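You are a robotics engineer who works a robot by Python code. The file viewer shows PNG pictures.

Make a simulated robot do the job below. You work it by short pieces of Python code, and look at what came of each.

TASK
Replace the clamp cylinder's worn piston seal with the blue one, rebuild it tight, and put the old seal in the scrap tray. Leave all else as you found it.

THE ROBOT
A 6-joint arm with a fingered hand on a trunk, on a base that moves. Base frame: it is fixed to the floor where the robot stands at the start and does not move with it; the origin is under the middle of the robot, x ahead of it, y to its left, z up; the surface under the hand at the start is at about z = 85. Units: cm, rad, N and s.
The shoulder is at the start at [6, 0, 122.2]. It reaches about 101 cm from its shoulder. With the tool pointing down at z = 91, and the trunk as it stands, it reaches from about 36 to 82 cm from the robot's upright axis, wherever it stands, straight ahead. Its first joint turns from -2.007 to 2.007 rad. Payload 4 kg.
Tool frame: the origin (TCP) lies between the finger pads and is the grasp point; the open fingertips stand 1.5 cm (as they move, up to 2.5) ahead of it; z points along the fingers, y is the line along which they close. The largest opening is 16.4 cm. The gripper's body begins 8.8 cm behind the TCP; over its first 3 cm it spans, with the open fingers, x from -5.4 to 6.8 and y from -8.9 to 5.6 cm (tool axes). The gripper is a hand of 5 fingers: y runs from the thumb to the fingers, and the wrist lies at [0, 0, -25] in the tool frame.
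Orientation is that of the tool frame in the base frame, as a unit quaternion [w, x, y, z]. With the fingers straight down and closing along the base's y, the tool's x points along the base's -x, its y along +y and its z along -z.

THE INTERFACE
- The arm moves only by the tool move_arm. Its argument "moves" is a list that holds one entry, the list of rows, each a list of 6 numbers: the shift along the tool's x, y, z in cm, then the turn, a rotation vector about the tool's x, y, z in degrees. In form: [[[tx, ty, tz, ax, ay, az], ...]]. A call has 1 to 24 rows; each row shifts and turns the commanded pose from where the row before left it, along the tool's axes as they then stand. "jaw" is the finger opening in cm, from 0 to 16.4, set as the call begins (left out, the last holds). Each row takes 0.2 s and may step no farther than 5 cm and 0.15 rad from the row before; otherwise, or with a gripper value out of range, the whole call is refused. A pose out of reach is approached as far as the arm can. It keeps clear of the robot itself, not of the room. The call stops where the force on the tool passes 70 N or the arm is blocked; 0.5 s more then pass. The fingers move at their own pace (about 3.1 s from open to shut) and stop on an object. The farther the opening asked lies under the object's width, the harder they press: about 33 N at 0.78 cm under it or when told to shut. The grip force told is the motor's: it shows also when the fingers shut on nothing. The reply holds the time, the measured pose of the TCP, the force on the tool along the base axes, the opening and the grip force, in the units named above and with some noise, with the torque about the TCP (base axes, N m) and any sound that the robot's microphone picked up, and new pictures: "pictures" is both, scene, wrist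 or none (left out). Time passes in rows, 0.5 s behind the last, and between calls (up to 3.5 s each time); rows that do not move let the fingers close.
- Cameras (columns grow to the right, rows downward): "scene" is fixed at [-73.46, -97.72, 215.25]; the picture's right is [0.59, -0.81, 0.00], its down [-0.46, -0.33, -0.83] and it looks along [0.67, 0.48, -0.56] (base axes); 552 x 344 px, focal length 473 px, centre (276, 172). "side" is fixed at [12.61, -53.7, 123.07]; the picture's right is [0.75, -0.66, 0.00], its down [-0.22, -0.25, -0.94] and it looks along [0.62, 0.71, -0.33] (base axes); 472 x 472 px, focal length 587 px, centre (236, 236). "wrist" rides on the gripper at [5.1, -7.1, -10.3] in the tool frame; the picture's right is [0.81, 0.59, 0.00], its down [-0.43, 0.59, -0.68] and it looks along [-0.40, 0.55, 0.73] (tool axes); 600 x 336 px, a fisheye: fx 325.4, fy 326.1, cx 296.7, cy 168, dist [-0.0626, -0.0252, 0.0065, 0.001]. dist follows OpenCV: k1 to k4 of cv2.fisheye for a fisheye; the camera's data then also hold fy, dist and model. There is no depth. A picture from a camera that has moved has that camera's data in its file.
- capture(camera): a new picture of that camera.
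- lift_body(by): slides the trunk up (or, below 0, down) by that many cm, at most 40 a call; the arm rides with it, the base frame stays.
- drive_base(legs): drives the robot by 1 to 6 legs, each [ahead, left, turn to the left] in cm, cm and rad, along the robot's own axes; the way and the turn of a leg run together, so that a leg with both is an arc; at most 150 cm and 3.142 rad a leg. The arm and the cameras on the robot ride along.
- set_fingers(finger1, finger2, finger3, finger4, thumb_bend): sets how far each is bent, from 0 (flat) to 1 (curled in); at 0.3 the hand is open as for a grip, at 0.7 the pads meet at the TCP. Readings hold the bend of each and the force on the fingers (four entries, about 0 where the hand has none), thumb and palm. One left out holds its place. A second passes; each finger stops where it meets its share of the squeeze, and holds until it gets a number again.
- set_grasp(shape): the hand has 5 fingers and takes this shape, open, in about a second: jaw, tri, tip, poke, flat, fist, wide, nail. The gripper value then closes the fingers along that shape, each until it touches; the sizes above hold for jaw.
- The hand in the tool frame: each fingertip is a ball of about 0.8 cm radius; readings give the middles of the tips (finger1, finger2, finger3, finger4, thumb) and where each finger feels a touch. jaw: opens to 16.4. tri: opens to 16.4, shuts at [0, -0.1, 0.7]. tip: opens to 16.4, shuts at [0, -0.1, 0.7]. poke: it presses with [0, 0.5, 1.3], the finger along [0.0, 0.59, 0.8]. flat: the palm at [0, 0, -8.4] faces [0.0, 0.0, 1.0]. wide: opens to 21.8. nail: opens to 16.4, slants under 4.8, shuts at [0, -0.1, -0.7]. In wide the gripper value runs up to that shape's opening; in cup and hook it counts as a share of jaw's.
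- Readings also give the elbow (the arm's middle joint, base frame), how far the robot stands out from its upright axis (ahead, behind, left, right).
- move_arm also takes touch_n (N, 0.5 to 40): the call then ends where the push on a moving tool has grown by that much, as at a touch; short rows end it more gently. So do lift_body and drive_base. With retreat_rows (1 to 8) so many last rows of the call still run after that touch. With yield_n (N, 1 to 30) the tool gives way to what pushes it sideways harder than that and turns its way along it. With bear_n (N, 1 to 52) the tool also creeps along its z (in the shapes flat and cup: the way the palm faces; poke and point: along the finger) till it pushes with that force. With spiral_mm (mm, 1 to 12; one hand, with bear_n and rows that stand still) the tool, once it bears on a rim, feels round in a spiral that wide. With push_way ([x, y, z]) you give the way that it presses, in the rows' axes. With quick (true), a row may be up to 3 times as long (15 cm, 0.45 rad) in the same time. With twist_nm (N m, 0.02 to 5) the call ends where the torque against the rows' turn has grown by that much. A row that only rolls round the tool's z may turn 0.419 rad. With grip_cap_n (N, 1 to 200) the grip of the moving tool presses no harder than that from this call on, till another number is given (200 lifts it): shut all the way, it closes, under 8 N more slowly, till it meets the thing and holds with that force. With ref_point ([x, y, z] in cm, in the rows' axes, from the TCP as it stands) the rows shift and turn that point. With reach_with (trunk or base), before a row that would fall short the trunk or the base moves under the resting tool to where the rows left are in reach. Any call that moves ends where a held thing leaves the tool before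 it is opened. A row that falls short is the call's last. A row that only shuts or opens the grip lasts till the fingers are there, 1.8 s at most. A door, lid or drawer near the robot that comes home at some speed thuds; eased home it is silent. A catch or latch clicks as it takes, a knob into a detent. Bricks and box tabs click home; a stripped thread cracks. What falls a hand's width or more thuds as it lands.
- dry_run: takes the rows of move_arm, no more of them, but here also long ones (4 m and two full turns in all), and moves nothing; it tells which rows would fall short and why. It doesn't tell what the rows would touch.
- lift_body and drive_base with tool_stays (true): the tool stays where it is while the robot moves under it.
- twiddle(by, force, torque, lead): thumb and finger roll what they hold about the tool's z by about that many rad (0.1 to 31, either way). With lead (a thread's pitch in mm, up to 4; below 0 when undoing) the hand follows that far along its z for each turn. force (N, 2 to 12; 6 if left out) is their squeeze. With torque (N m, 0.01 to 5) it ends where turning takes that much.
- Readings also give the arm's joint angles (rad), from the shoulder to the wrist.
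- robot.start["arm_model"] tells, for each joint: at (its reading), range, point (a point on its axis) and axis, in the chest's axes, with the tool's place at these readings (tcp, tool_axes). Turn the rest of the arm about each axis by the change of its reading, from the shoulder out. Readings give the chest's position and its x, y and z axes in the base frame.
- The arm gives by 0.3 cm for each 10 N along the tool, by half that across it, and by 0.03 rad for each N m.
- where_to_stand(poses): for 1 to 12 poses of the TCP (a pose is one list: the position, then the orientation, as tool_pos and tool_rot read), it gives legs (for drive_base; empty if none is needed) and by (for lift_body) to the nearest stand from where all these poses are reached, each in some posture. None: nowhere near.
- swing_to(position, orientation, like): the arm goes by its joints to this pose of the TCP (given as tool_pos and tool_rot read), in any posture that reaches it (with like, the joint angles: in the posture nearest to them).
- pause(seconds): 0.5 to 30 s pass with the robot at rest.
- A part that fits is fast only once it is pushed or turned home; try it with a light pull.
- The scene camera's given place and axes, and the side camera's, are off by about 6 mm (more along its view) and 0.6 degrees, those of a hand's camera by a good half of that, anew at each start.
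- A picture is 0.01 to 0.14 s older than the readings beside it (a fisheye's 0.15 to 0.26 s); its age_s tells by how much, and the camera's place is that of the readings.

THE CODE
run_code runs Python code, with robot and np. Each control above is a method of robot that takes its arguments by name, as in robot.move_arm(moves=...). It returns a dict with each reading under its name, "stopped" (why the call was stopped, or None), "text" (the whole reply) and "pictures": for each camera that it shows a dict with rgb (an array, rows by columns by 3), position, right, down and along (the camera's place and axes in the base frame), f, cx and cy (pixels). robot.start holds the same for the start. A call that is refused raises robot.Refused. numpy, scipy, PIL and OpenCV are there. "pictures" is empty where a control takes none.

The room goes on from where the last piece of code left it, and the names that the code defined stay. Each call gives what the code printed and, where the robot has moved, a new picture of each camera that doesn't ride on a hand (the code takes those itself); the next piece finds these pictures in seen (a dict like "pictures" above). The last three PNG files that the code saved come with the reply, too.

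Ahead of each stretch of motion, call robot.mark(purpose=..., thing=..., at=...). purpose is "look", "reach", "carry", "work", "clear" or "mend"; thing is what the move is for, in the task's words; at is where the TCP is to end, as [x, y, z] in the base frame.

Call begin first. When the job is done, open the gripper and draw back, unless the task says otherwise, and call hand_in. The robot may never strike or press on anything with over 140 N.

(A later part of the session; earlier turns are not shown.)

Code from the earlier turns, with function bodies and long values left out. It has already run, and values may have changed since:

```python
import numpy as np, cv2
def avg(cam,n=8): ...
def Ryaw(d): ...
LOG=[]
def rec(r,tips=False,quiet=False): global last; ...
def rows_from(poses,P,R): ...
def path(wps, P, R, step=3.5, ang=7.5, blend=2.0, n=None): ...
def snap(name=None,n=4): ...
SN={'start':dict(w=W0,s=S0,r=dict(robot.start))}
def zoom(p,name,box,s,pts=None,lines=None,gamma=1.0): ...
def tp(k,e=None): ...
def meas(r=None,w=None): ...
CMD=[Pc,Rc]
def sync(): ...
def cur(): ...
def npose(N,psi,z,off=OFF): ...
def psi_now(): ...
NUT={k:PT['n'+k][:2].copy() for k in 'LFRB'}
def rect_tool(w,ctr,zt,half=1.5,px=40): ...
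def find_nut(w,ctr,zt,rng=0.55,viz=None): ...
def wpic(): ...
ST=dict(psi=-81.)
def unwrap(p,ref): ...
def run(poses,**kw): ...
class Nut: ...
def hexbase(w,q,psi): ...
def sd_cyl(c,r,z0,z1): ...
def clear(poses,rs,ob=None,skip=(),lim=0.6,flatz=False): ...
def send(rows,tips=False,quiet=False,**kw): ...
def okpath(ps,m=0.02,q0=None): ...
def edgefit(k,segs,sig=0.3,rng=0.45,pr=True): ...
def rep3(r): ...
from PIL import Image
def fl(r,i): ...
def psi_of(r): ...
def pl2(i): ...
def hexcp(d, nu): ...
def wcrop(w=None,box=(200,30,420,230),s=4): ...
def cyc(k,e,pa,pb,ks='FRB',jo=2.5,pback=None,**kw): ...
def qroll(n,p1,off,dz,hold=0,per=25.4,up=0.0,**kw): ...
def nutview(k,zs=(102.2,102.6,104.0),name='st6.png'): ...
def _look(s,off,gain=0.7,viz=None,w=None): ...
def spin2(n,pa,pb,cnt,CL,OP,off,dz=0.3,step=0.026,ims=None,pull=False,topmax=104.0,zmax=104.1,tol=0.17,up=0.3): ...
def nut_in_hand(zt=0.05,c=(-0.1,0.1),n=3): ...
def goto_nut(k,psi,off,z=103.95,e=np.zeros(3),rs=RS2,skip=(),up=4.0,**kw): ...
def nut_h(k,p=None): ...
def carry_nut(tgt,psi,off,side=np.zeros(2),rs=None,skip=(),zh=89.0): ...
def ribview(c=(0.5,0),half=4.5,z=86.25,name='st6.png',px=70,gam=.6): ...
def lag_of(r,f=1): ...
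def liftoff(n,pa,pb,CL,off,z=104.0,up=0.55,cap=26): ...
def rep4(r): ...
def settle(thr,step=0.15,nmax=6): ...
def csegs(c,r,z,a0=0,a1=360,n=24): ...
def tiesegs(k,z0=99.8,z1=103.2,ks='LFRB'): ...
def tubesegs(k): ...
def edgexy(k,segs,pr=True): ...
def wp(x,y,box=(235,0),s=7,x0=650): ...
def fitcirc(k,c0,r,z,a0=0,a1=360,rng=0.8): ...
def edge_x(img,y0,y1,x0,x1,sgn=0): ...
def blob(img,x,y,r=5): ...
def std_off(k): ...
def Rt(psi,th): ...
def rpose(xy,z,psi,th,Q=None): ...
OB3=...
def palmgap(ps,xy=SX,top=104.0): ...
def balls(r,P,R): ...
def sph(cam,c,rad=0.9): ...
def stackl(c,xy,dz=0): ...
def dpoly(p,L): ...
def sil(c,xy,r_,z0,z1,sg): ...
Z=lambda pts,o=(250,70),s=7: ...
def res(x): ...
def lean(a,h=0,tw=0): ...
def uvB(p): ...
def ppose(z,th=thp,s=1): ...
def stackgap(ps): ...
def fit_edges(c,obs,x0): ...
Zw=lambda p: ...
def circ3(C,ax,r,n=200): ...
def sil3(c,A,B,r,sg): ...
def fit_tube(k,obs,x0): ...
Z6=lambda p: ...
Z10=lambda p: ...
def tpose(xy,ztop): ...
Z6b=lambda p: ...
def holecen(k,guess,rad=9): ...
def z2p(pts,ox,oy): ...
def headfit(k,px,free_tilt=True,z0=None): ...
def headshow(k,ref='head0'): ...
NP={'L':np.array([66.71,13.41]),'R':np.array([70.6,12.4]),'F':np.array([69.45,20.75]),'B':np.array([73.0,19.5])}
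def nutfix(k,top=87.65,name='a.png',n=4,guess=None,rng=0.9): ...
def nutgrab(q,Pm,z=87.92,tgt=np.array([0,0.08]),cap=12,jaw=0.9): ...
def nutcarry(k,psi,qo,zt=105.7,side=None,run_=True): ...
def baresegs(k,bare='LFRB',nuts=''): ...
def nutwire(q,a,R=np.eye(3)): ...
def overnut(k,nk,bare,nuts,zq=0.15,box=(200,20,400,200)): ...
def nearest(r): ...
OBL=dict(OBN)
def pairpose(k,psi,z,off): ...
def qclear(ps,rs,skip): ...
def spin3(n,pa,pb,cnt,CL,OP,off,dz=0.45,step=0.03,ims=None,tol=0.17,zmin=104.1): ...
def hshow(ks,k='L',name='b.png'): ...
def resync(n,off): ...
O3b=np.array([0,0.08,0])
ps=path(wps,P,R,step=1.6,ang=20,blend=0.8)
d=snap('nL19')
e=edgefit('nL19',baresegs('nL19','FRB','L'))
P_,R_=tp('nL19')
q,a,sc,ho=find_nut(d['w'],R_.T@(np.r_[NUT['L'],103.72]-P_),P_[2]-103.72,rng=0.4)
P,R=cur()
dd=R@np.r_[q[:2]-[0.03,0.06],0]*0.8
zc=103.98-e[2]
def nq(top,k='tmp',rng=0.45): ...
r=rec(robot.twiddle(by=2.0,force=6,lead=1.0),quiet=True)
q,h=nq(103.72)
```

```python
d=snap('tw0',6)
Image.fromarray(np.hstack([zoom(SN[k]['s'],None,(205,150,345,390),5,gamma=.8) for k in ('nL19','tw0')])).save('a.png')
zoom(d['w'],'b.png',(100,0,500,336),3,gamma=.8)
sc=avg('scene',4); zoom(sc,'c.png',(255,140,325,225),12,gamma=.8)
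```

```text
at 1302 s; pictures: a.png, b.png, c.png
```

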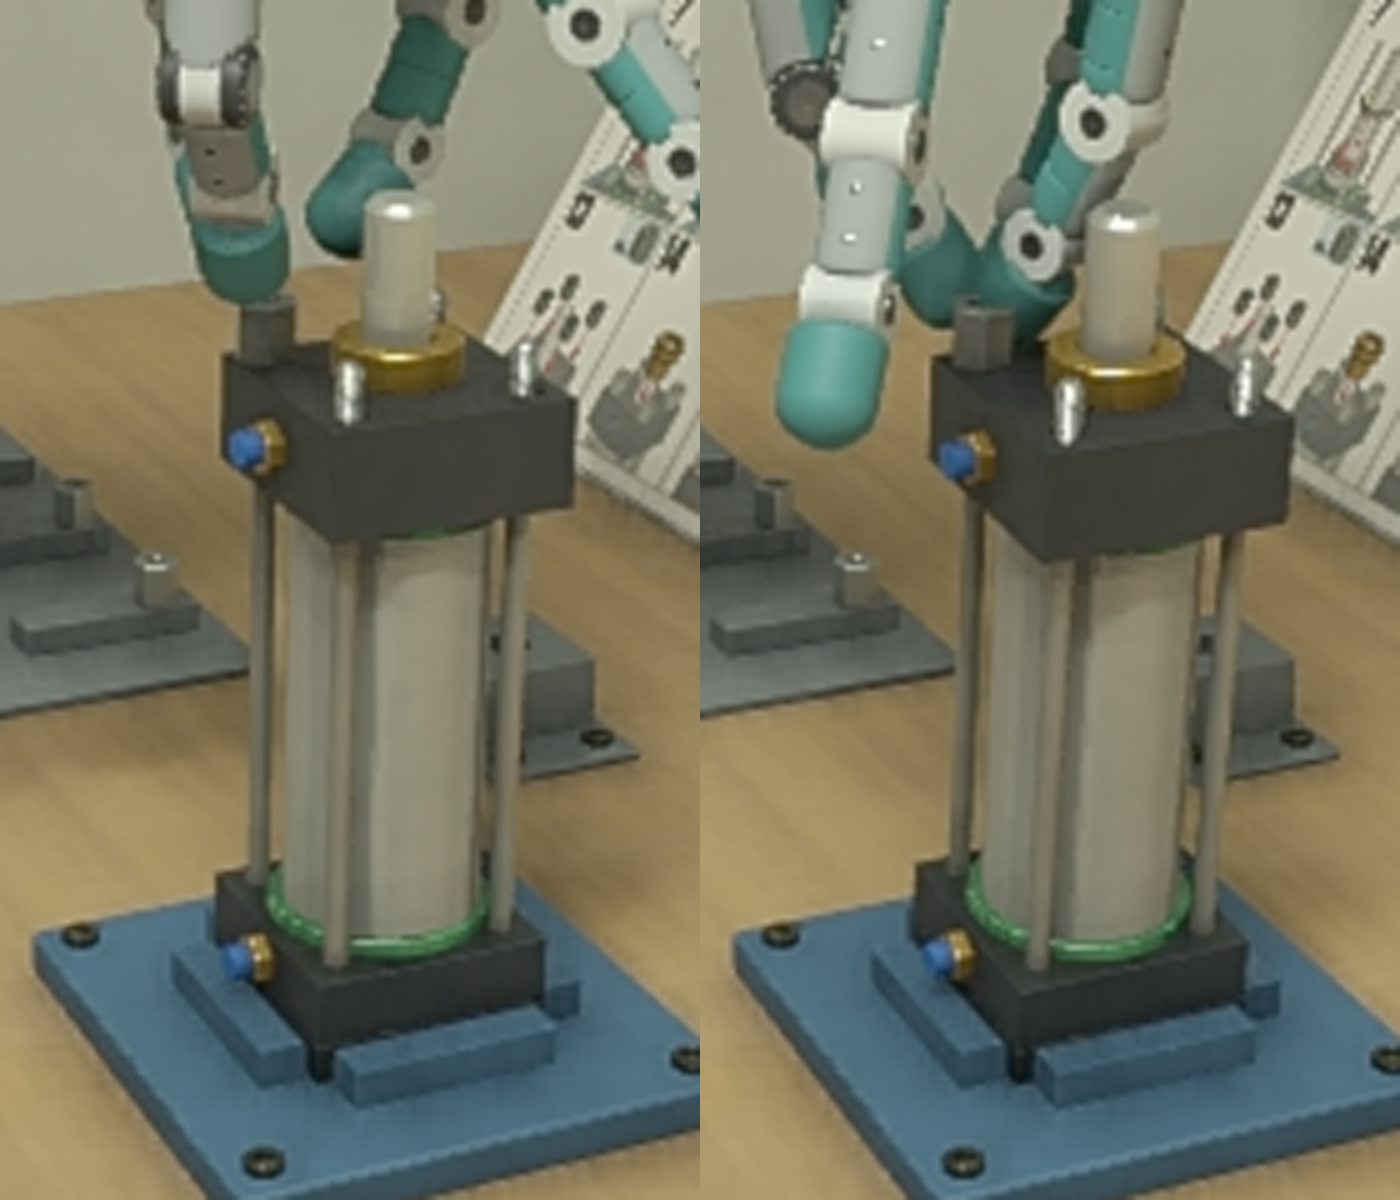

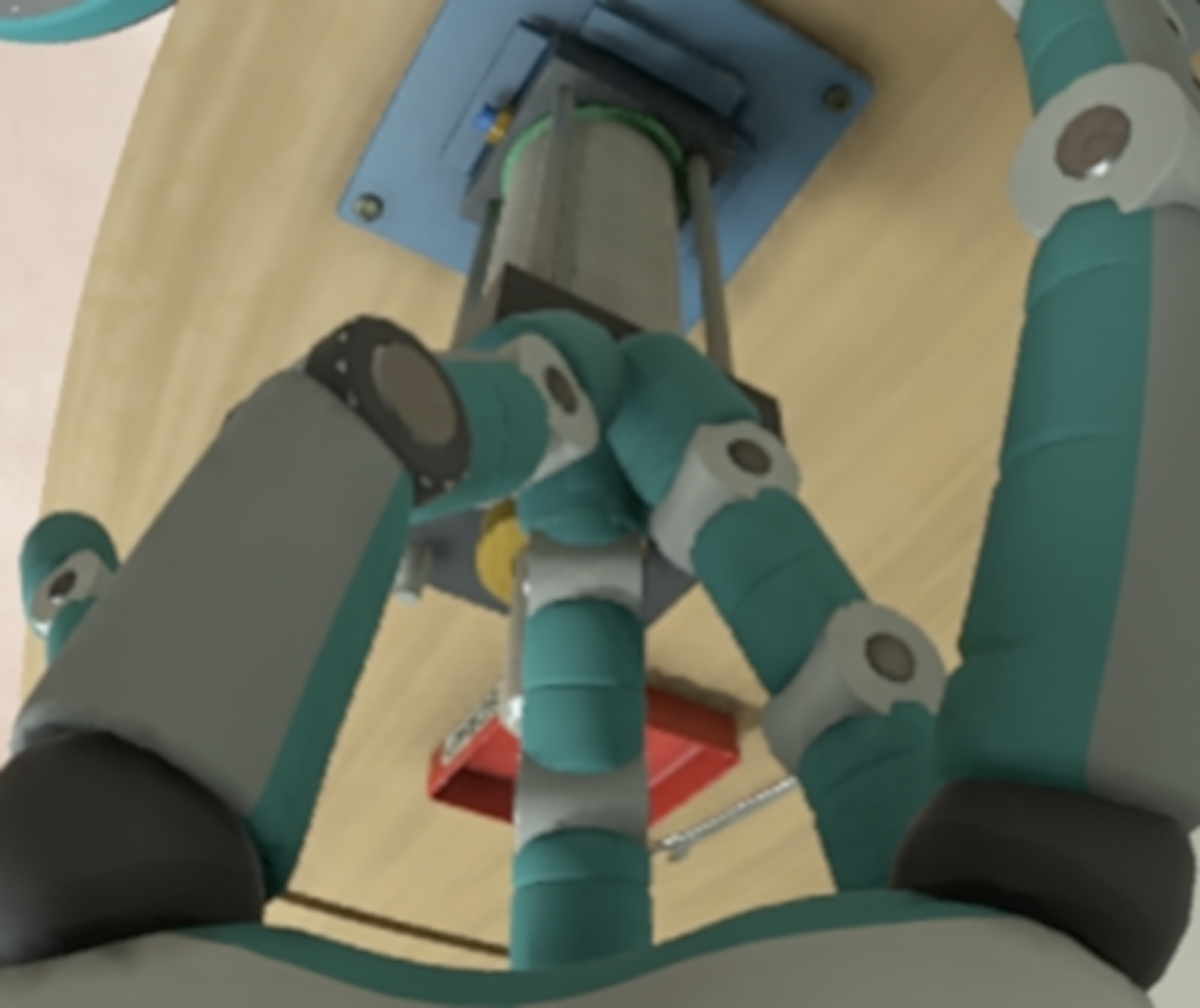

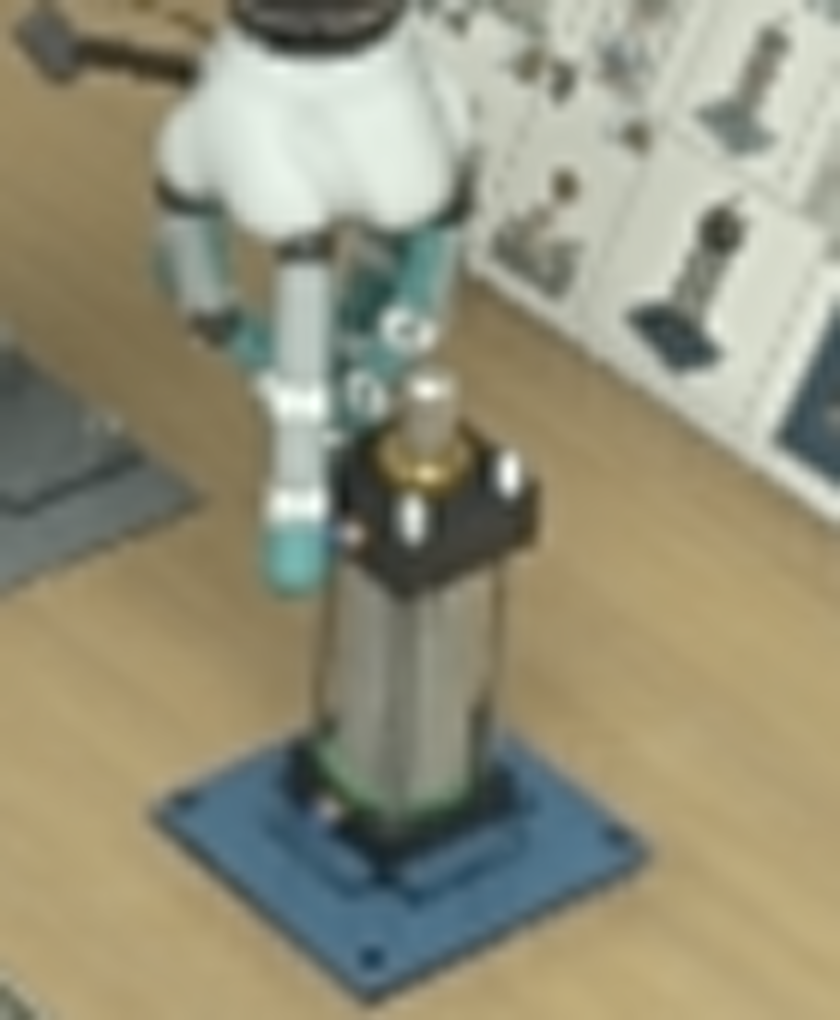

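```python
robot.mark(purpose='mend',thing='leaning cylinder',at=[57.0,-6.6,106.0])
P,R=cur(); p0=psi_now(); print(P,p0)
ps=[(P+np.array([0.17*i,0.36*i,0.08*i]),Ryaw(p0+1.5*i)) for i in range(1,6)]
P1=ps[-1][0]
ps+=[(P1+[0,0.1,0.7],Ryaw(-112)),(P1+[-0.2,0,1.3],Ryaw(-92)),(P1+[-0.6,-0.6,1.5],Ryaw(-72))]
r=send(rows_from(ps,P,R),quiet=True,quick=True); rep3(r)
P,R=cur(); xy=np.array(NUT['L'])
ps=[npose(xy+[0.2,0.7],-60,106.2,O3b),npose(xy+[0.1,0.3],-50,106.1,O3b),npose(xy,-40,106.0,O3b),npose(xy,-36,105.9,O3b)]
r=send(rows_from(ps,P,R),jaw=2.6,quiet=True,quick=True); ST['psi']=-36.; rep3(r)
d=snap('tw1',6); e=edgefit('tw1',baresegs('tw1','FRB','L')); P_,R_=tp('tw1')
q,a,sc,ho=find_nut(d['w'],R_.T@(np.r_[NUT['L'],103.7]-P_),P_[2]-103.7,rng=0.4); print(q,a,sc,'hex base',hexbase(d['w'],q,-36),P_+R_@q)
Image.fromarray(np.hstack([zoom(SN[k]['s'],None,(205,150,345,390),5,gamma=.8) for k in ('nL19','tw1')])).save('a.png')
zoom(d['w'],'b.png',(200,0,400,200),5,gamma=.75)
```

```text
[ 57.27  -6.99 104.4 ] -132.00093264905678
t 1304.4 w 0.0 F [0.1, 0.3, 0.2] Mz -0.02 ff [0.1, 0.0, 0.0] lag [-10, -2] rho [0.76 0.52 0.07] z [0.98 0.73 0.42]  
t 1305.7 w 2.45 F [0.7, 0.7, -0.1] Mz -0.02 ff [0.1, 0.1, 0.0] lag [0, -1] rho [2.01 2.07 2.1 ] z [0.72 0.69 0.69]  
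edgefit tw1 shift [ 0.09 -0.13  0.24] score 0.56 vs CMD [-0.01 -0.14  0.21]
[0.07 0.26 2.41] 6 5.284526791900811 hex base (np.float32(21.034714), np.float32(0.5414203)) [ 56.87  -7.1  103.7 ]
at 1306 s; pictures: scene, side, a.png, b.png
```

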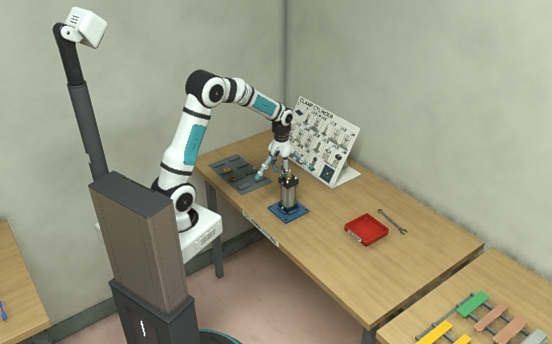

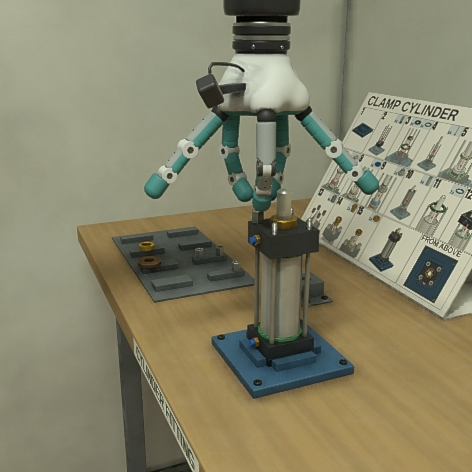

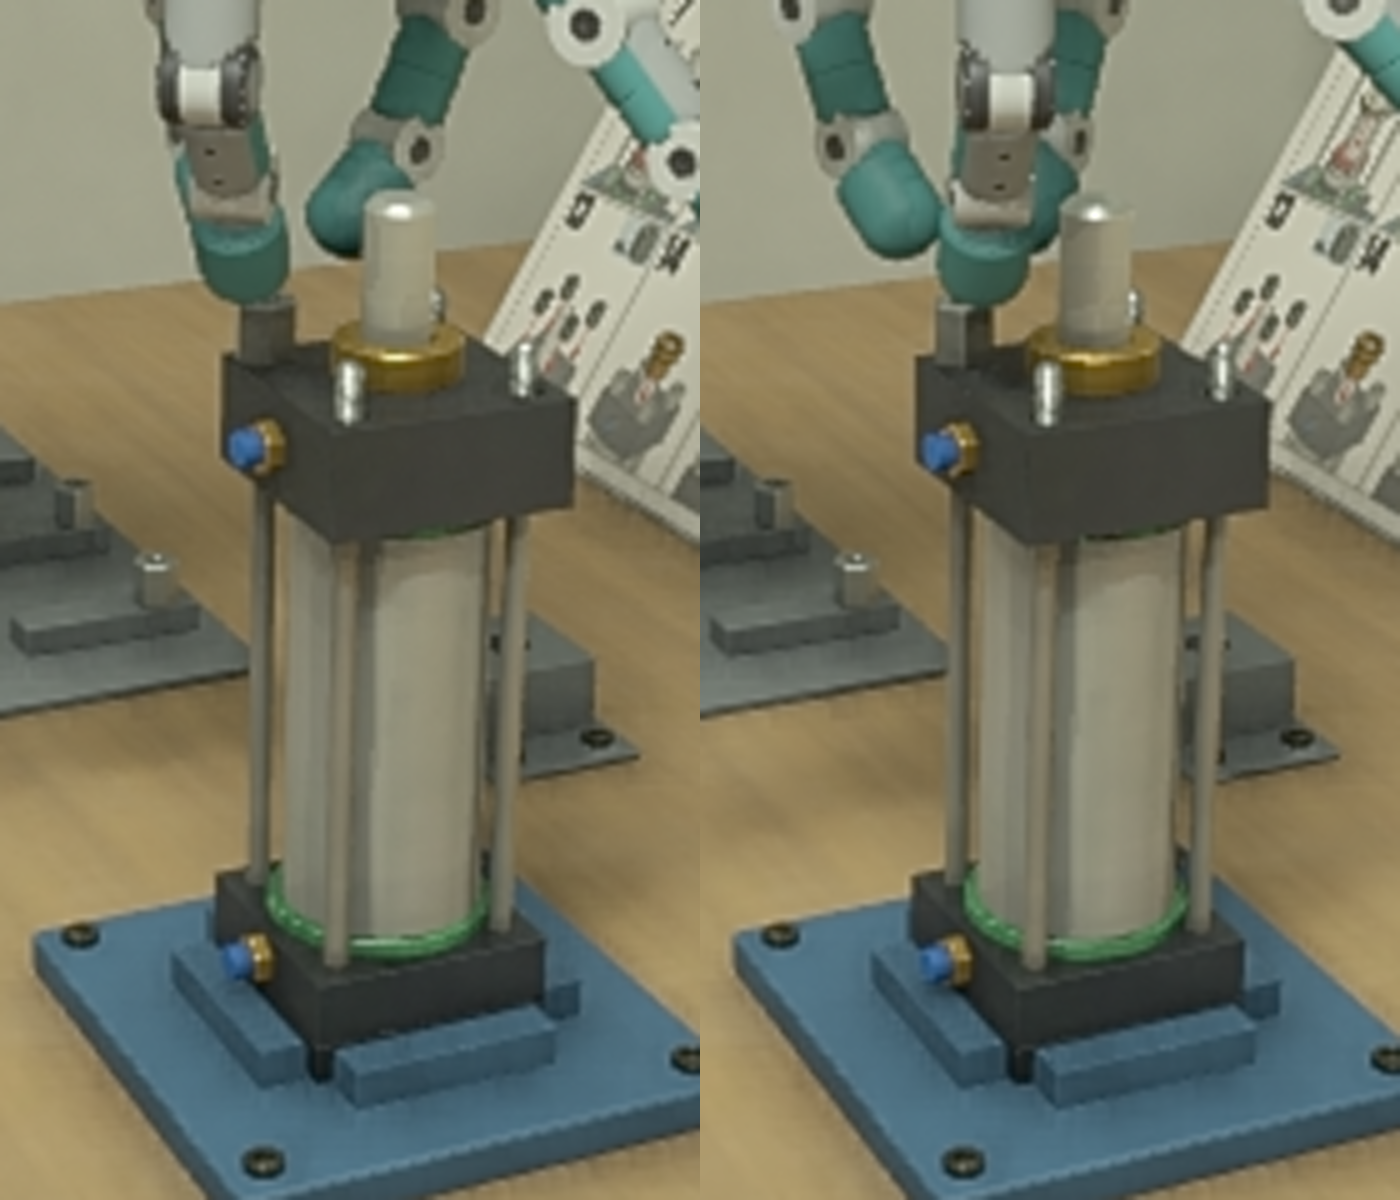

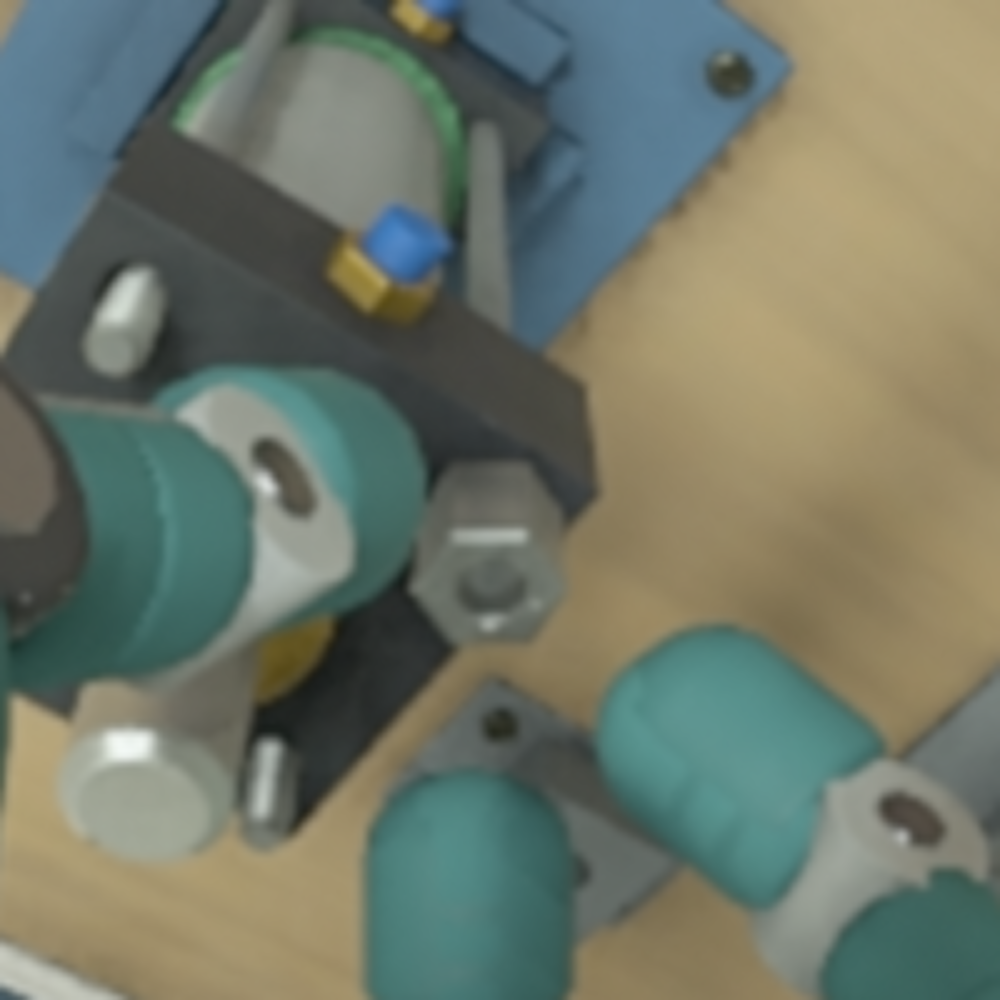

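```python
def tri_cycle(n,pa,pb,cap=14,j=1.0,jo=2.4,dz=0.28,o0=(0.0,0.08),o1=(0.1,0.1),step=0.016,ims=None,still=2,wait=2,back=9,push=0.0,ret=True,zmin=103.9):
    o0=np.r_[o0,0]; o1=np.r_[o1,0]; z=lambda:max(n.top+dz,zmin)-n.zb
    P0,R0=cur(); ca=n.at(pa); cb=n.at(pb) if False else ca+getattr(n,'dend',np.zeros(2))
    k=int(np.ceil(abs(pb-pa)/25.4)); z0=z(); n.top=max(103.6,n.top-step); z1=z()-push
    ps=[npose(ca,pa,z0,o0)]*still+([npose(ca,pa,z0-push*0.7,o0)] if push else [])+[npose(ca+(cb-ca)*(i+1)/k,pa+(pb-pa)*(i+1)/k,z1,o0+(o1-o0)*(i+1)/k) for i in range(k)]
    r=send(rows_from(ps,P0,R0),jaw=j,grip_cap_n=cap,quiet=True,quick=True); n.cnt=getattr(n,'cnt',0)+1
    ST['psi']=float(pb) if not r['stopped'] else unwrap(psi_now(),pb); w1=wpic() if ims is not None else None
    p0=ST['psi']; P0,R0=cur(); pm=min(p0+back,pa)
    if not ret:
        print(n.k,n.cnt,end=' '); rep3(r); return r
    k=int(np.ceil((pa-pm)/25)); 
    ps=[npose(cb,p0+(pm-p0)*(i+1)/(wait+1),z()+0.03,o1+(o0-o1)*(i+1)/(wait+1)) for i in range(wait+1)]+[npose(cb+(ca-cb)*(i+1)/k,pm+(pa-pm)*(i+1)/k,z(),o0) for i in range(k)]
    r2=send(rows_from(ps,P0,R0),jaw=jo,quiet=True,quick=True); ST['psi']=float(pa) if not r2['stopped'] else unwrap(psi_now(),pa)
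    w=wpic(); q=n.look(o0,0.6,None,w); h=None if q is None else float(hexbase(w,np.r_[q,CMD[0][2]+n.zb-n.top],ST['psi'])[0])
    g=None if h is None or getattr(n,'h',None) is None else (n.h-h)%60; n.h=h
    if ims is not None: ims.append(np.vstack([zoom(x,None,(250,100,340,185),2.6,gamma=.7) for x in (w1,w)]))
    print(n.k,n.cnt,'t',r['time_s'],'w',r['grip_width'],'F',r['force'],'Mz',r['moment'][2],'ff',[r['finger forces'][i] for i in(1,2,4)],'lag %.2f %.2f'%(fl(r,1)[1],fl(r,2)[1]),'hex',None if h is None else round(h),'gain%60',None if g is None else round(g),'q',None if q is None else q.round(2),'open',[r2['finger forces'][i] for i in(1,2,4)],r['stopped'] or '',r2['stopped'] or '',r.get('heard') or '')
    if r['stopped'] or r2['stopped'] or r['grip_width']<0.8 or np.hypot(*r['force'][:2])>6 or q is None: return 'stop'
robot.mark(purpose='work',thing='left tie-rod nut',at=[float(NUT['L'][0]),float(NUT['L'][1]),104.0])
nL=Nut('L',top=103.7); nL.d={-22:-e[:2]+(P_+R_@q)[:2]-NUT['L']}; nL.zb=0.15
ps=[npose(nL.at(-22),p,z,O3b) for p,z in ((-34,105.1),(-29,104.3),(-22,103.98-nL.zb))]
r=run(ps,jaw=2.4,quiet=True); ST['psi']=-22.; rep3(r)
w=wpic(); q=nL.look(O3b,0.8,None,w); nL.h=float(hexbase(w,np.r_[q,CMD[0][2]+nL.zb-nL.top],-22)[0]); print(q,nL.h,nL.zb)
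ims=[]
for i in range(3):
    if tri_cycle(nL,-22,-90,ims=ims)=='stop': break
Image.fromarray(np.hstack(ims)).save('a.png')
```

```text
t 1306.8 w 2.31 F [-0.1, -0.4, 0.7] Mz 0.01 ff [0.1, 0.0, 0.0] lag [0, 1] rho [2.   1.95 1.99] z [0.76 0.75 0.68]  
[ 0.08 -0.2 ] 17.994400024414062 0.1298286018582951
L 1 t 1308.3 w 1.48 F [1.9, 2.5, 0.3] Mz 0.03 ff [5.6, 8.1, 8.2] lag -0.13 -0.17 hex 43 gain%60 35 q [-0.1   0.21] open [0.1, 0.0, 0.0]   
L 2 t 1311.5 w 1.25 F [1.6, 1.1, 0.9] Mz 0.02 ff [5.9, 9.7, 7.8] lag -0.25 -0.38 hex 58 gain%60 45 q [0.13 0.13] open [0.0, 0.0, 0.0]   
L 3 t 1314.7 w 1.57 F [1.7, 0.8, -0.4] Mz 0.09 ff [7.3, 10.2, 7.9] lag -0.37 -0.21 hex 16 gain%60 42 q [-0.02  0.03] open [0.0, 0.0, 0.1]
at 1316 s; pictures: scene, side, a.png
```

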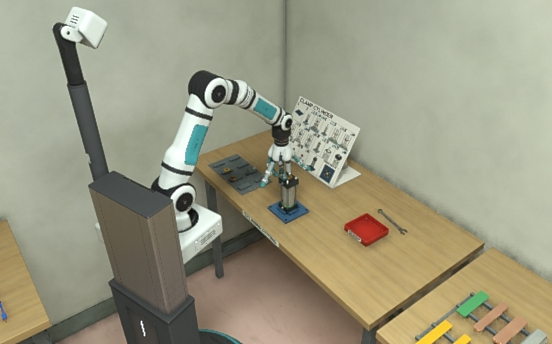

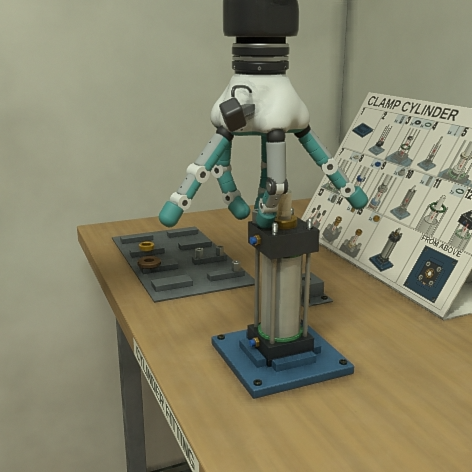

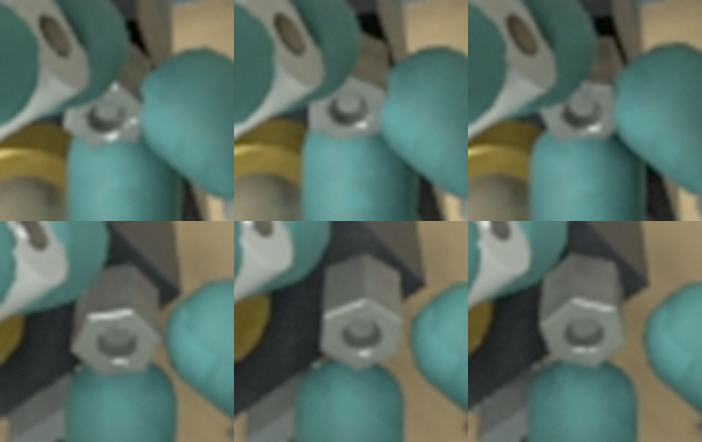

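```python
d=snap('nL20',8)
def holeview(k,nk,top=103.6):
    w=SN[k]['w']; P,R=tp(k); q,a,sc,ho=find_nut(w,R.T@(np.r_[NUT[nk],top]-P),P[2]-top,rng=0.5)
    im=rect_tool(w,q,q[2],1.0,190); return (255*(np.clip(im,0,255)/255)**.7).astype(np.uint8),round(sc,1)
out=[]
for k,nk in (('a0','L'),('tF0','F'),('R0','R'),('B1','B'),('nL20','L'),('tw1','L'),('nL19','L'),('nL8','L')):
    im,sc=holeview(k,nk); out.append(im); print(k,sc,SN[k]['r']['time_s'],round(psi_of(SN[k]['r'])),SN[k]['r']['tool_pos'])
Image.fromarray(np.vstack([np.hstack(out[:4]),np.hstack(out[4:])])).save('a.png')
```

```text
a0 6.1 20.4 -67 [56.72, -7.22, 103.63]
tF0 3.6 350.7 -130 [53.76, -11.63, 105.32]
R0 6.6 411.7 -90 [59.78, -12.01, 103.86]
B1 6.6 232.0 -135 [60.61, -8.24, 104.54]
nL20 6.4 1316.4 -22 [56.62, -7.27, 103.85]
tw1 5.2 1305.7 -36 [56.72, -7.35, 105.86]
nL19 6.1 1287.6 -57 [56.83, -7.36, 106.02]
nL8 6.1 1190.0 -50 [56.82, -7.29, 105.9]
at 1316 s; pictures: a.png
```

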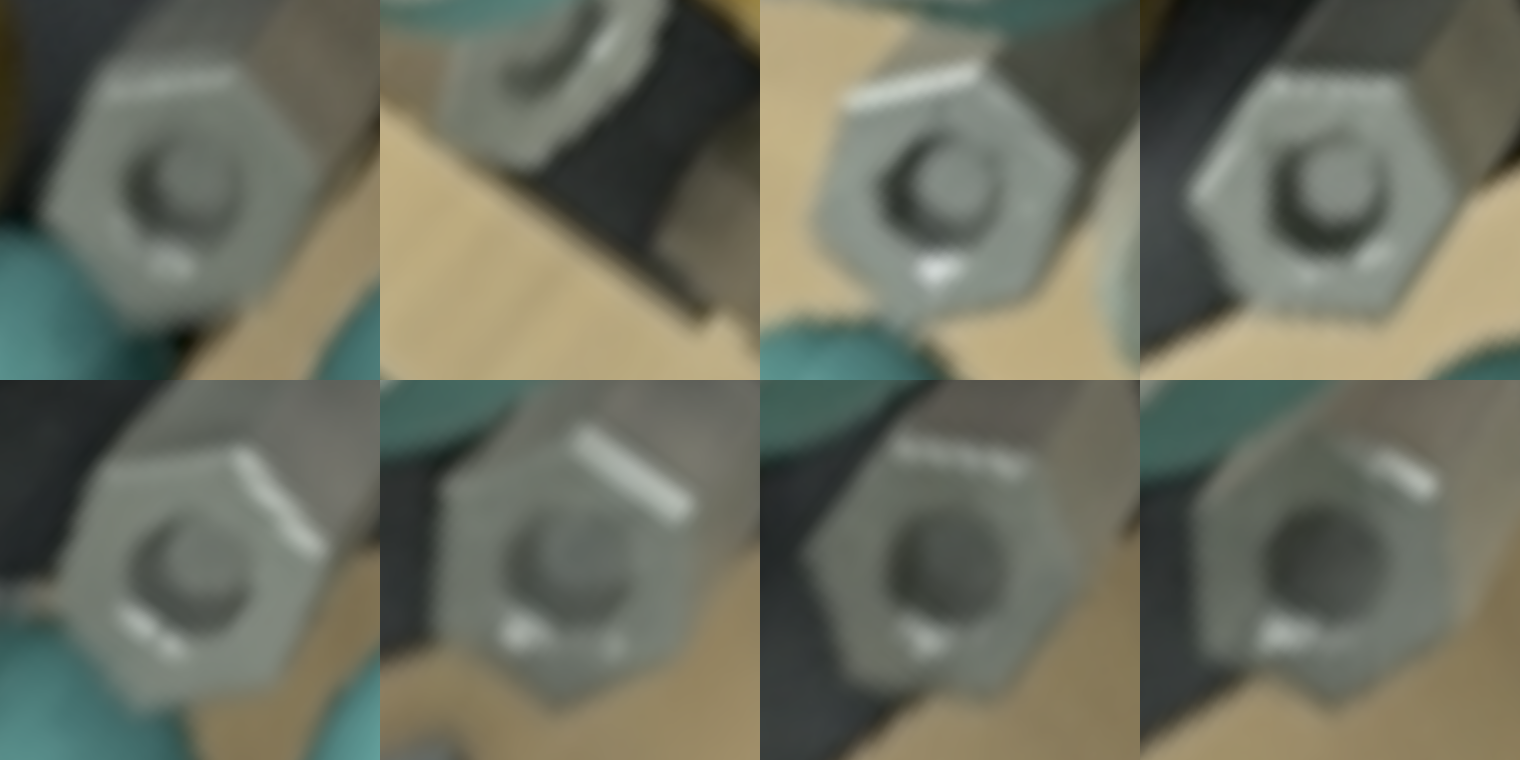

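```python
nL.top=103.66
ims=[]
for i in range(4):
    if tri_cycle(nL,-21,-91,cap=18,j=0.95,jo=2.5,wait=3,back=8,still=3,step=0.012,ims=ims,o0=(0,0.12),o1=(0.15,0.14))=='stop': break
Image.fromarray(np.hstack(ims)).save('a.png')
for i in range(len(LOG)-8,len(LOG)): pl2(i)
```

```text
L 4 t 1318.1 w 1.64 F [0.4, 1.4, 0.2] Mz 0.06 ff [6.6, 10.6, 11.1] lag -0.33 -0.29 hex 56 gain%60 20 q [-0.    0.17] open [1.6, 0.1, 0.0]   
L 5 t 1322.6 w 1.73 F [0.7, 2.5, 1.1] Mz 0.13 ff [11.4, 9.3, 12.0] lag -0.48 -0.37 hex 32 gain%60 24 q [0.02 0.17] open [0.0, 0.0, 0.0]   
L 6 t 1326.7 w 1.51 F [1.1, 1.0, -0.4] Mz 0.13 ff [8.5, 12.2, 12.7] lag -0.35 -0.53 hex 7 gain%60 25 q [0.02 0.07] open [0.1, 0.1, 0.0]   
L 7 t 1330.7 w 1.53 F [-0.1, 2.5, 0.4] Mz 0.03 ff [7.4, 10.6, 11.9] lag -0.15 -0.03 hex 46 gain%60 21 q [0.02 0.07] open [0.8, 0.0, 0.0]   
853 1318 P 56.41 -7.37 103.95 ps -91 F 0 1 0 Mz 0.06 g 18 (0.98 -0.33 0.43|7) (1.43 -0.29 0.45|11) (0.93 -0.01 0.28|11)
854 1320 P 56.62 -7.41 103.96 ps -21 F -1 1 -0 Mz 0.04 g 0 (1.37 -0.20 0.31|2) (1.73 -0.28 0.47|0) (1.40 0.03 0.33|0)
855 1323 P 56.48 -7.40 103.92 ps -91 F 1 2 1 Mz 0.13 g 18 (1.43 -0.48 0.44|11) (1.35 -0.37 0.59|9) (0.91 -0.06 0.25|12)
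856 1325 P 56.73 -7.30 103.97 ps -21 F 1 0 -0 Mz -0.01 g 0 (1.97 -0.00 0.65|0) (2.01 0.03 0.68|0) (2.03 0.02 0.56|0)
857 1327 P 56.61 -7.19 103.86 ps -91 F 1 1 -0 Mz 0.13 g 18 (1.19 -0.35 0.31|8) (1.37 -0.53 0.55|12) (0.96 0.00 0.40|13)
858 1329 P 56.82 -7.40 103.88 ps -20 F 0 0 -1 Mz 0.01 g 0 (2.03 -0.04 0.68|0) (2.12 -0.12 0.65|0) (1.99 -0.03 0.57|0)
859 1331 P 56.66 -7.35 103.93 ps -91 F -0 2 0 Mz 0.03 g 14 (0.95 -0.15 0.43|7) (1.52 -0.03 0.66|11) (0.95 -0.02 0.47|12)
860 1333 P 56.69 -7.32 103.92 ps -21 F -0 2 -0 Mz 0.01 g 0 (1.57 -0.06 0.48|1) (1.92 -0.08 0.57|0) (1.50 0.03 0.45|0)
at 1333 s; pictures: scene, side, a.png
```

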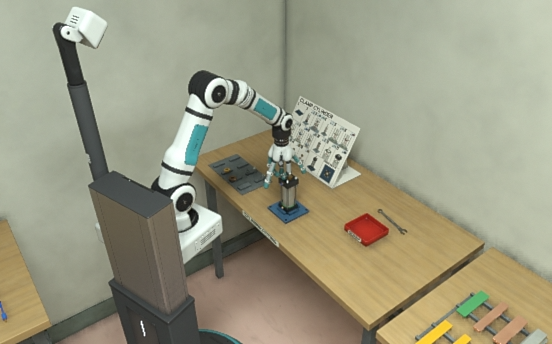

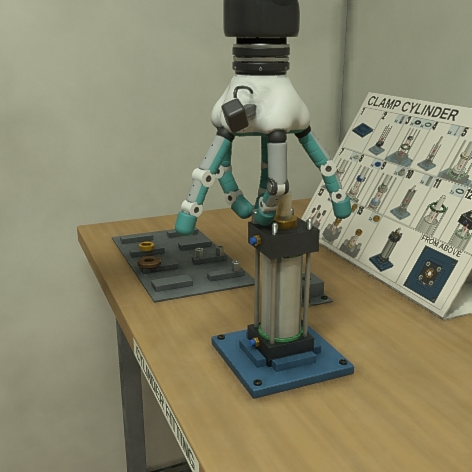

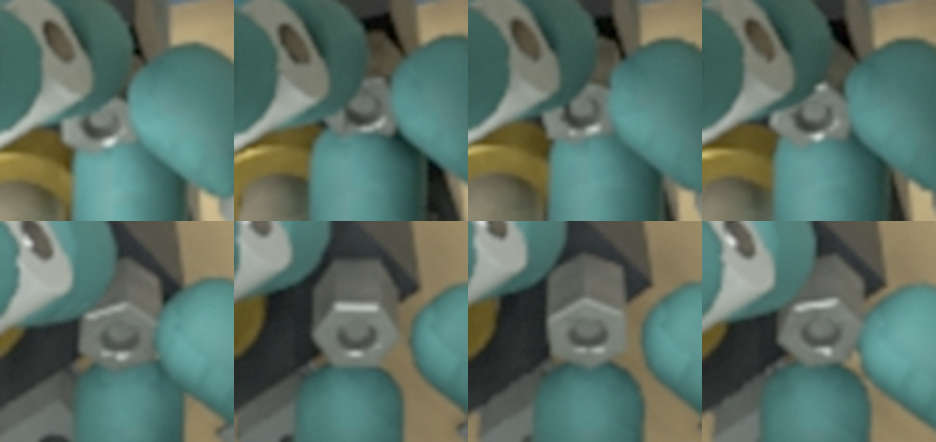

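```python
for i in (854,856,858,860): r=LOG[i]; print(i,r['grip_width'],r['grasp_force'],r['bend'],r['fingertips'],r.get('touch'))
for i,r in enumerate(LOG[755:770]): print(755+i,r['time_s'],r['grip_width'],r['bend'],r['fingertips'][1],r['fingertips'][4])
print(LOG[860]['text'])
d=snap('nL21',6); zoom(d['w'],'a.png',(220,60,380,220),5,gamma=.75)
```

```text
854 2.54 0.0 [0.2, 0.69, 0.66, 0.18, 0.64] [[9.71, -3.24, 0.12], [0.97, 0.99, 0.31], [-0.79, 1.57, 0.47], [-9.93, -3.25, 0.01], [0.03, -1.4, 0.33]] [None, [0.46, 0.6, 0.42], None, None, None]
856 2.49 0.1 [0.1, 0.64, 0.64, 0.03, 0.64] [[10.67, -3.47, -0.65], [1.16, 1.59, 0.65], [-1.21, 1.61, 0.68], [-11.05, -3.59, -1.03], [0.02, -2.03, 0.56]] None
858 2.42 0.0 [0.1, 0.64, 0.64, 0.02, 0.64] [[10.53, -3.5, -0.42], [1.23, 1.62, 0.68], [-1.15, 1.78, 0.65], [-11.08, -3.65, -0.84], [-0.03, -1.99, 0.57]] None
860 2.4 0.1 [0.23, 0.68, 0.65, 0.27, 0.65] [[9.28, -3.13, 0.39], [0.97, 1.23, 0.48], [-1.06, 1.6, 0.57], [-8.88, -2.9, 0.42], [0.03, -1.5, 0.45]] [None, [0.63, 0.58, 0.33], None, None, None]
755 1155.8 6.33 [0.23, 0.56, 0.56, 0.23, 0.55] [2.1, 3.15, 0.63] [-0.01, -3.92, 0.57]
756 1159.1 6.27 [0.27, 0.56, 0.56, 0.27, 0.54] [2.26, 2.94, 0.56] [0.02, -3.98, 0.68]
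757 1161.3 6.22 [0.27, 0.56, 0.56, 0.27, 0.54] [2.26, 2.94, 0.56] [0.02, -3.98, 0.68]
758 1162.4 6.17 [0.27, 0.56, 0.56, 0.27, 0.55] [2.25, 2.93, 0.56] [0.02, -3.98, 0.68]
759 1164.0 6.25 [0.27, 0.56, 0.56, 0.27, 0.55] [2.25, 2.93, 0.56] [0.02, -3.98, 0.68]
760 1165.2 6.25 [0.27, 0.56, 0.56, 0.27, 0.55] [2.25, 2.93, 0.56] [0.0, -4.07, 0.7]
761 1166.8 6.25 [0.27, 0.56, 0.56, 0.27, 0.55] [2.35, 2.88, 0.62] [0.0, -4.07, 0.7]
762 1169.7 6.06 [0.27, 0.56, 0.56, 0.27, 0.55] [2.25, 2.83, 0.51] [0.0, -3.72, 0.6]
763 1172.6 7.76 [0.0, 0.51, 0.51, 0.0, 0.51] [2.81, 3.68, 0.61] [0.0, -4.7, 0.67]
764 1175.1 3.19 [0.0, 0.62, 0.62, 0.0, 0.62] [1.43, 1.91, 0.7] [0.02, -2.43, 0.61]
765 1176.2 2.61 [0.1, 0.69, 0.69, 0.11, 0.64] [0.77, 1.1, 0.3] [-0.05, -1.38, 0.17]
766 1177.8 1.4 [0.16, 0.67, 0.69, 0.18, 0.67] [0.81, 1.23, 0.68] [-0.05, -1.15, 0.45]
767 1180.7 1.38 [0.27, 0.68, 0.68, 0.27, 0.67] [0.79, 1.04, 0.59] [0.03, -1.26, 0.56]
768 1182.3 1.21 [0.27, 0.67, 0.69, 0.27, 0.67] [0.89, 1.07, 0.56] [0.03, -1.26, 0.56]
769 1183.8 1.31 [0.27, 0.68, 0.69, 0.27, 0.67] [0.8, 1.12, 0.64] [0.03, -1.26, 0.56]
time_s: 1332.6
tool_pos: [56.69, -7.32, 103.92]
tool_rot: [0.0, 0.179, 0.984, 0.0]
force: [-0.5, 1.6, -0.1]
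moment: [0.0, -0.01, 0.01]
grip_width: 2.4
grasp_force: 0.1
shape: tip
bend: [0.23, 0.68, 0.65, 0.27, 0.65]
finger forces: [0.0, 0.8, 0.0, 0.1, 0.0, 0.0]
fingertips: [[9.28, -3.13, 0.39], [0.97, 1.23, 0.48], [-1.06, 1.6, 0.57], [-8.88, -2.9, 0.42], [0.03, -1.5, 0.45]]
touch: [-, [0.63, 0.58, 0.33], -, -, -]
joint angles: [0.147, 0.426, 0.0, 1.864, 0.002, 0.852, -1.358]
elbow: [24.05, -2.57, 152.74]
joints allow a turn about the tool's z of: [4.363, -1.571]
trunk travel left (down, up): [-75.0, 24.0]
robot x, y, heading: [0.28, -0.12, 0.001]
stands out: [65.3, 30.8, 30.8, 30.8]
chest position: [0.19, 0.14, 122.18]
chest axes: [[1.0, 0.0, -0.0015], [0.0, 1.0, -0.0007], [0.0015, 0.0007, 1.0]]
at 1333 s; pictures: a.png
```

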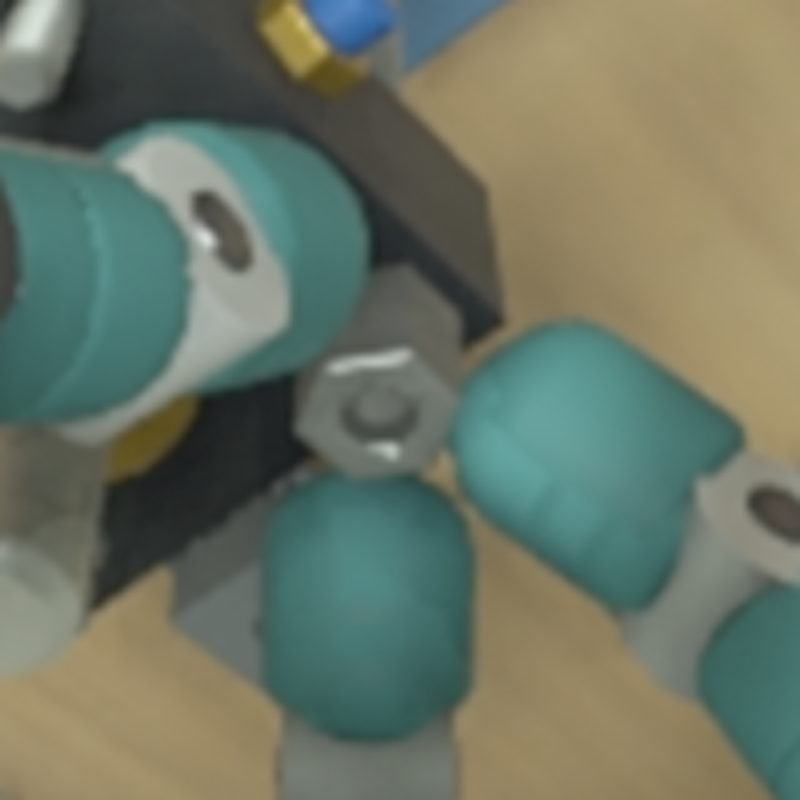

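```python
OBR={k:OB3[k] for k in ('stand','table','wiper')}
for k in 'RFB': OBR['p'+k]=sd_cyl(NP[k],0.75,86.25,87.65)
OBR['old']=sd_cyl([61.1,23.65],1.9,86.3,87.15)
def gofetch(k,psi=-22,shift=np.array([-0.2,0.05]),over=None,run_=True,jaw=3.2):
    P,R=cur(); p0=ST['psi']; Pn,Rn=npose(NP[k]+shift,psi,90.2,np.array([0,0.08,0])); f=lambda t:Ryaw(p0+t*(psi-p0))
    if over is None: wps=[(P+[0,0,2.2],f(0)),(P+[0.5,2.5,3.0],f(0.1)),(Pn+[-0.8,-2.5,7],Rn),(Pn,Rn)]
    else: wps=over(P,Pn,Rn,f)
    ps=path(wps,P,R,step=3.3,ang=8.2,blend=1.2); ob={**OBL,**OBR}
    m=clear(ps[1:],[11.8,2.4,2.4,11.8,2.4],ob=ob,lim=0.6,skip=('p'+k,)); ok=okpath(ps)
    g=[npose(NP[k]+shift,psi,88.0,np.zeros(3))]; m2=min(clear(g,[x,1.4,1.4,x,1.4],ob=OBR,lim=1.0,skip=('p'+k,)) for x in (11.8,10.3,9))
    print(len(ps),m,m2)
    if not run_ or m<-0.1 or m2<0.2 or not ok: return None
    robot.mark(purpose='reach',thing='next tie-rod nut',at=[float(Pn[0]),float(Pn[1]),88.0])
    r=run([(P,R)]*wait_rows+ps,jaw=jaw,quiet=True); ST['psi']=float(psi); rep3(r); return r
wait_rows=1
r=gofetch('R')
if r is not None:
    q,Pm,Rm=nutfix('pR0'); hshow(['nL19','pR0','start'])
```

```text
{}
joint margin [1.76 0.71 0.71 2.86 0.47 1.66] max step 0.09 end [-0.19  1.    1.26 -0.    0.88 -1.  ]
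{}
{}
{}
12 0.88 1.12
t 1335.9 w 3.25 F [0.3, -0.6, -0.2] Mz 0.01 ff [0.0, 0.0, 0.0] lag [0, 0] rho [2.41 2.36 2.37] z [0.7  0.5  0.63]  
meas [70.36 12.45 90.27] CMD [70.37 12.38 90.2 ] q [0.   0.05 2.62] hex 45 sc 6.7 4.0 nut at [70.37 12.49 87.65]
at 1336 s; pictures: scene, side, a.png, b.png
```

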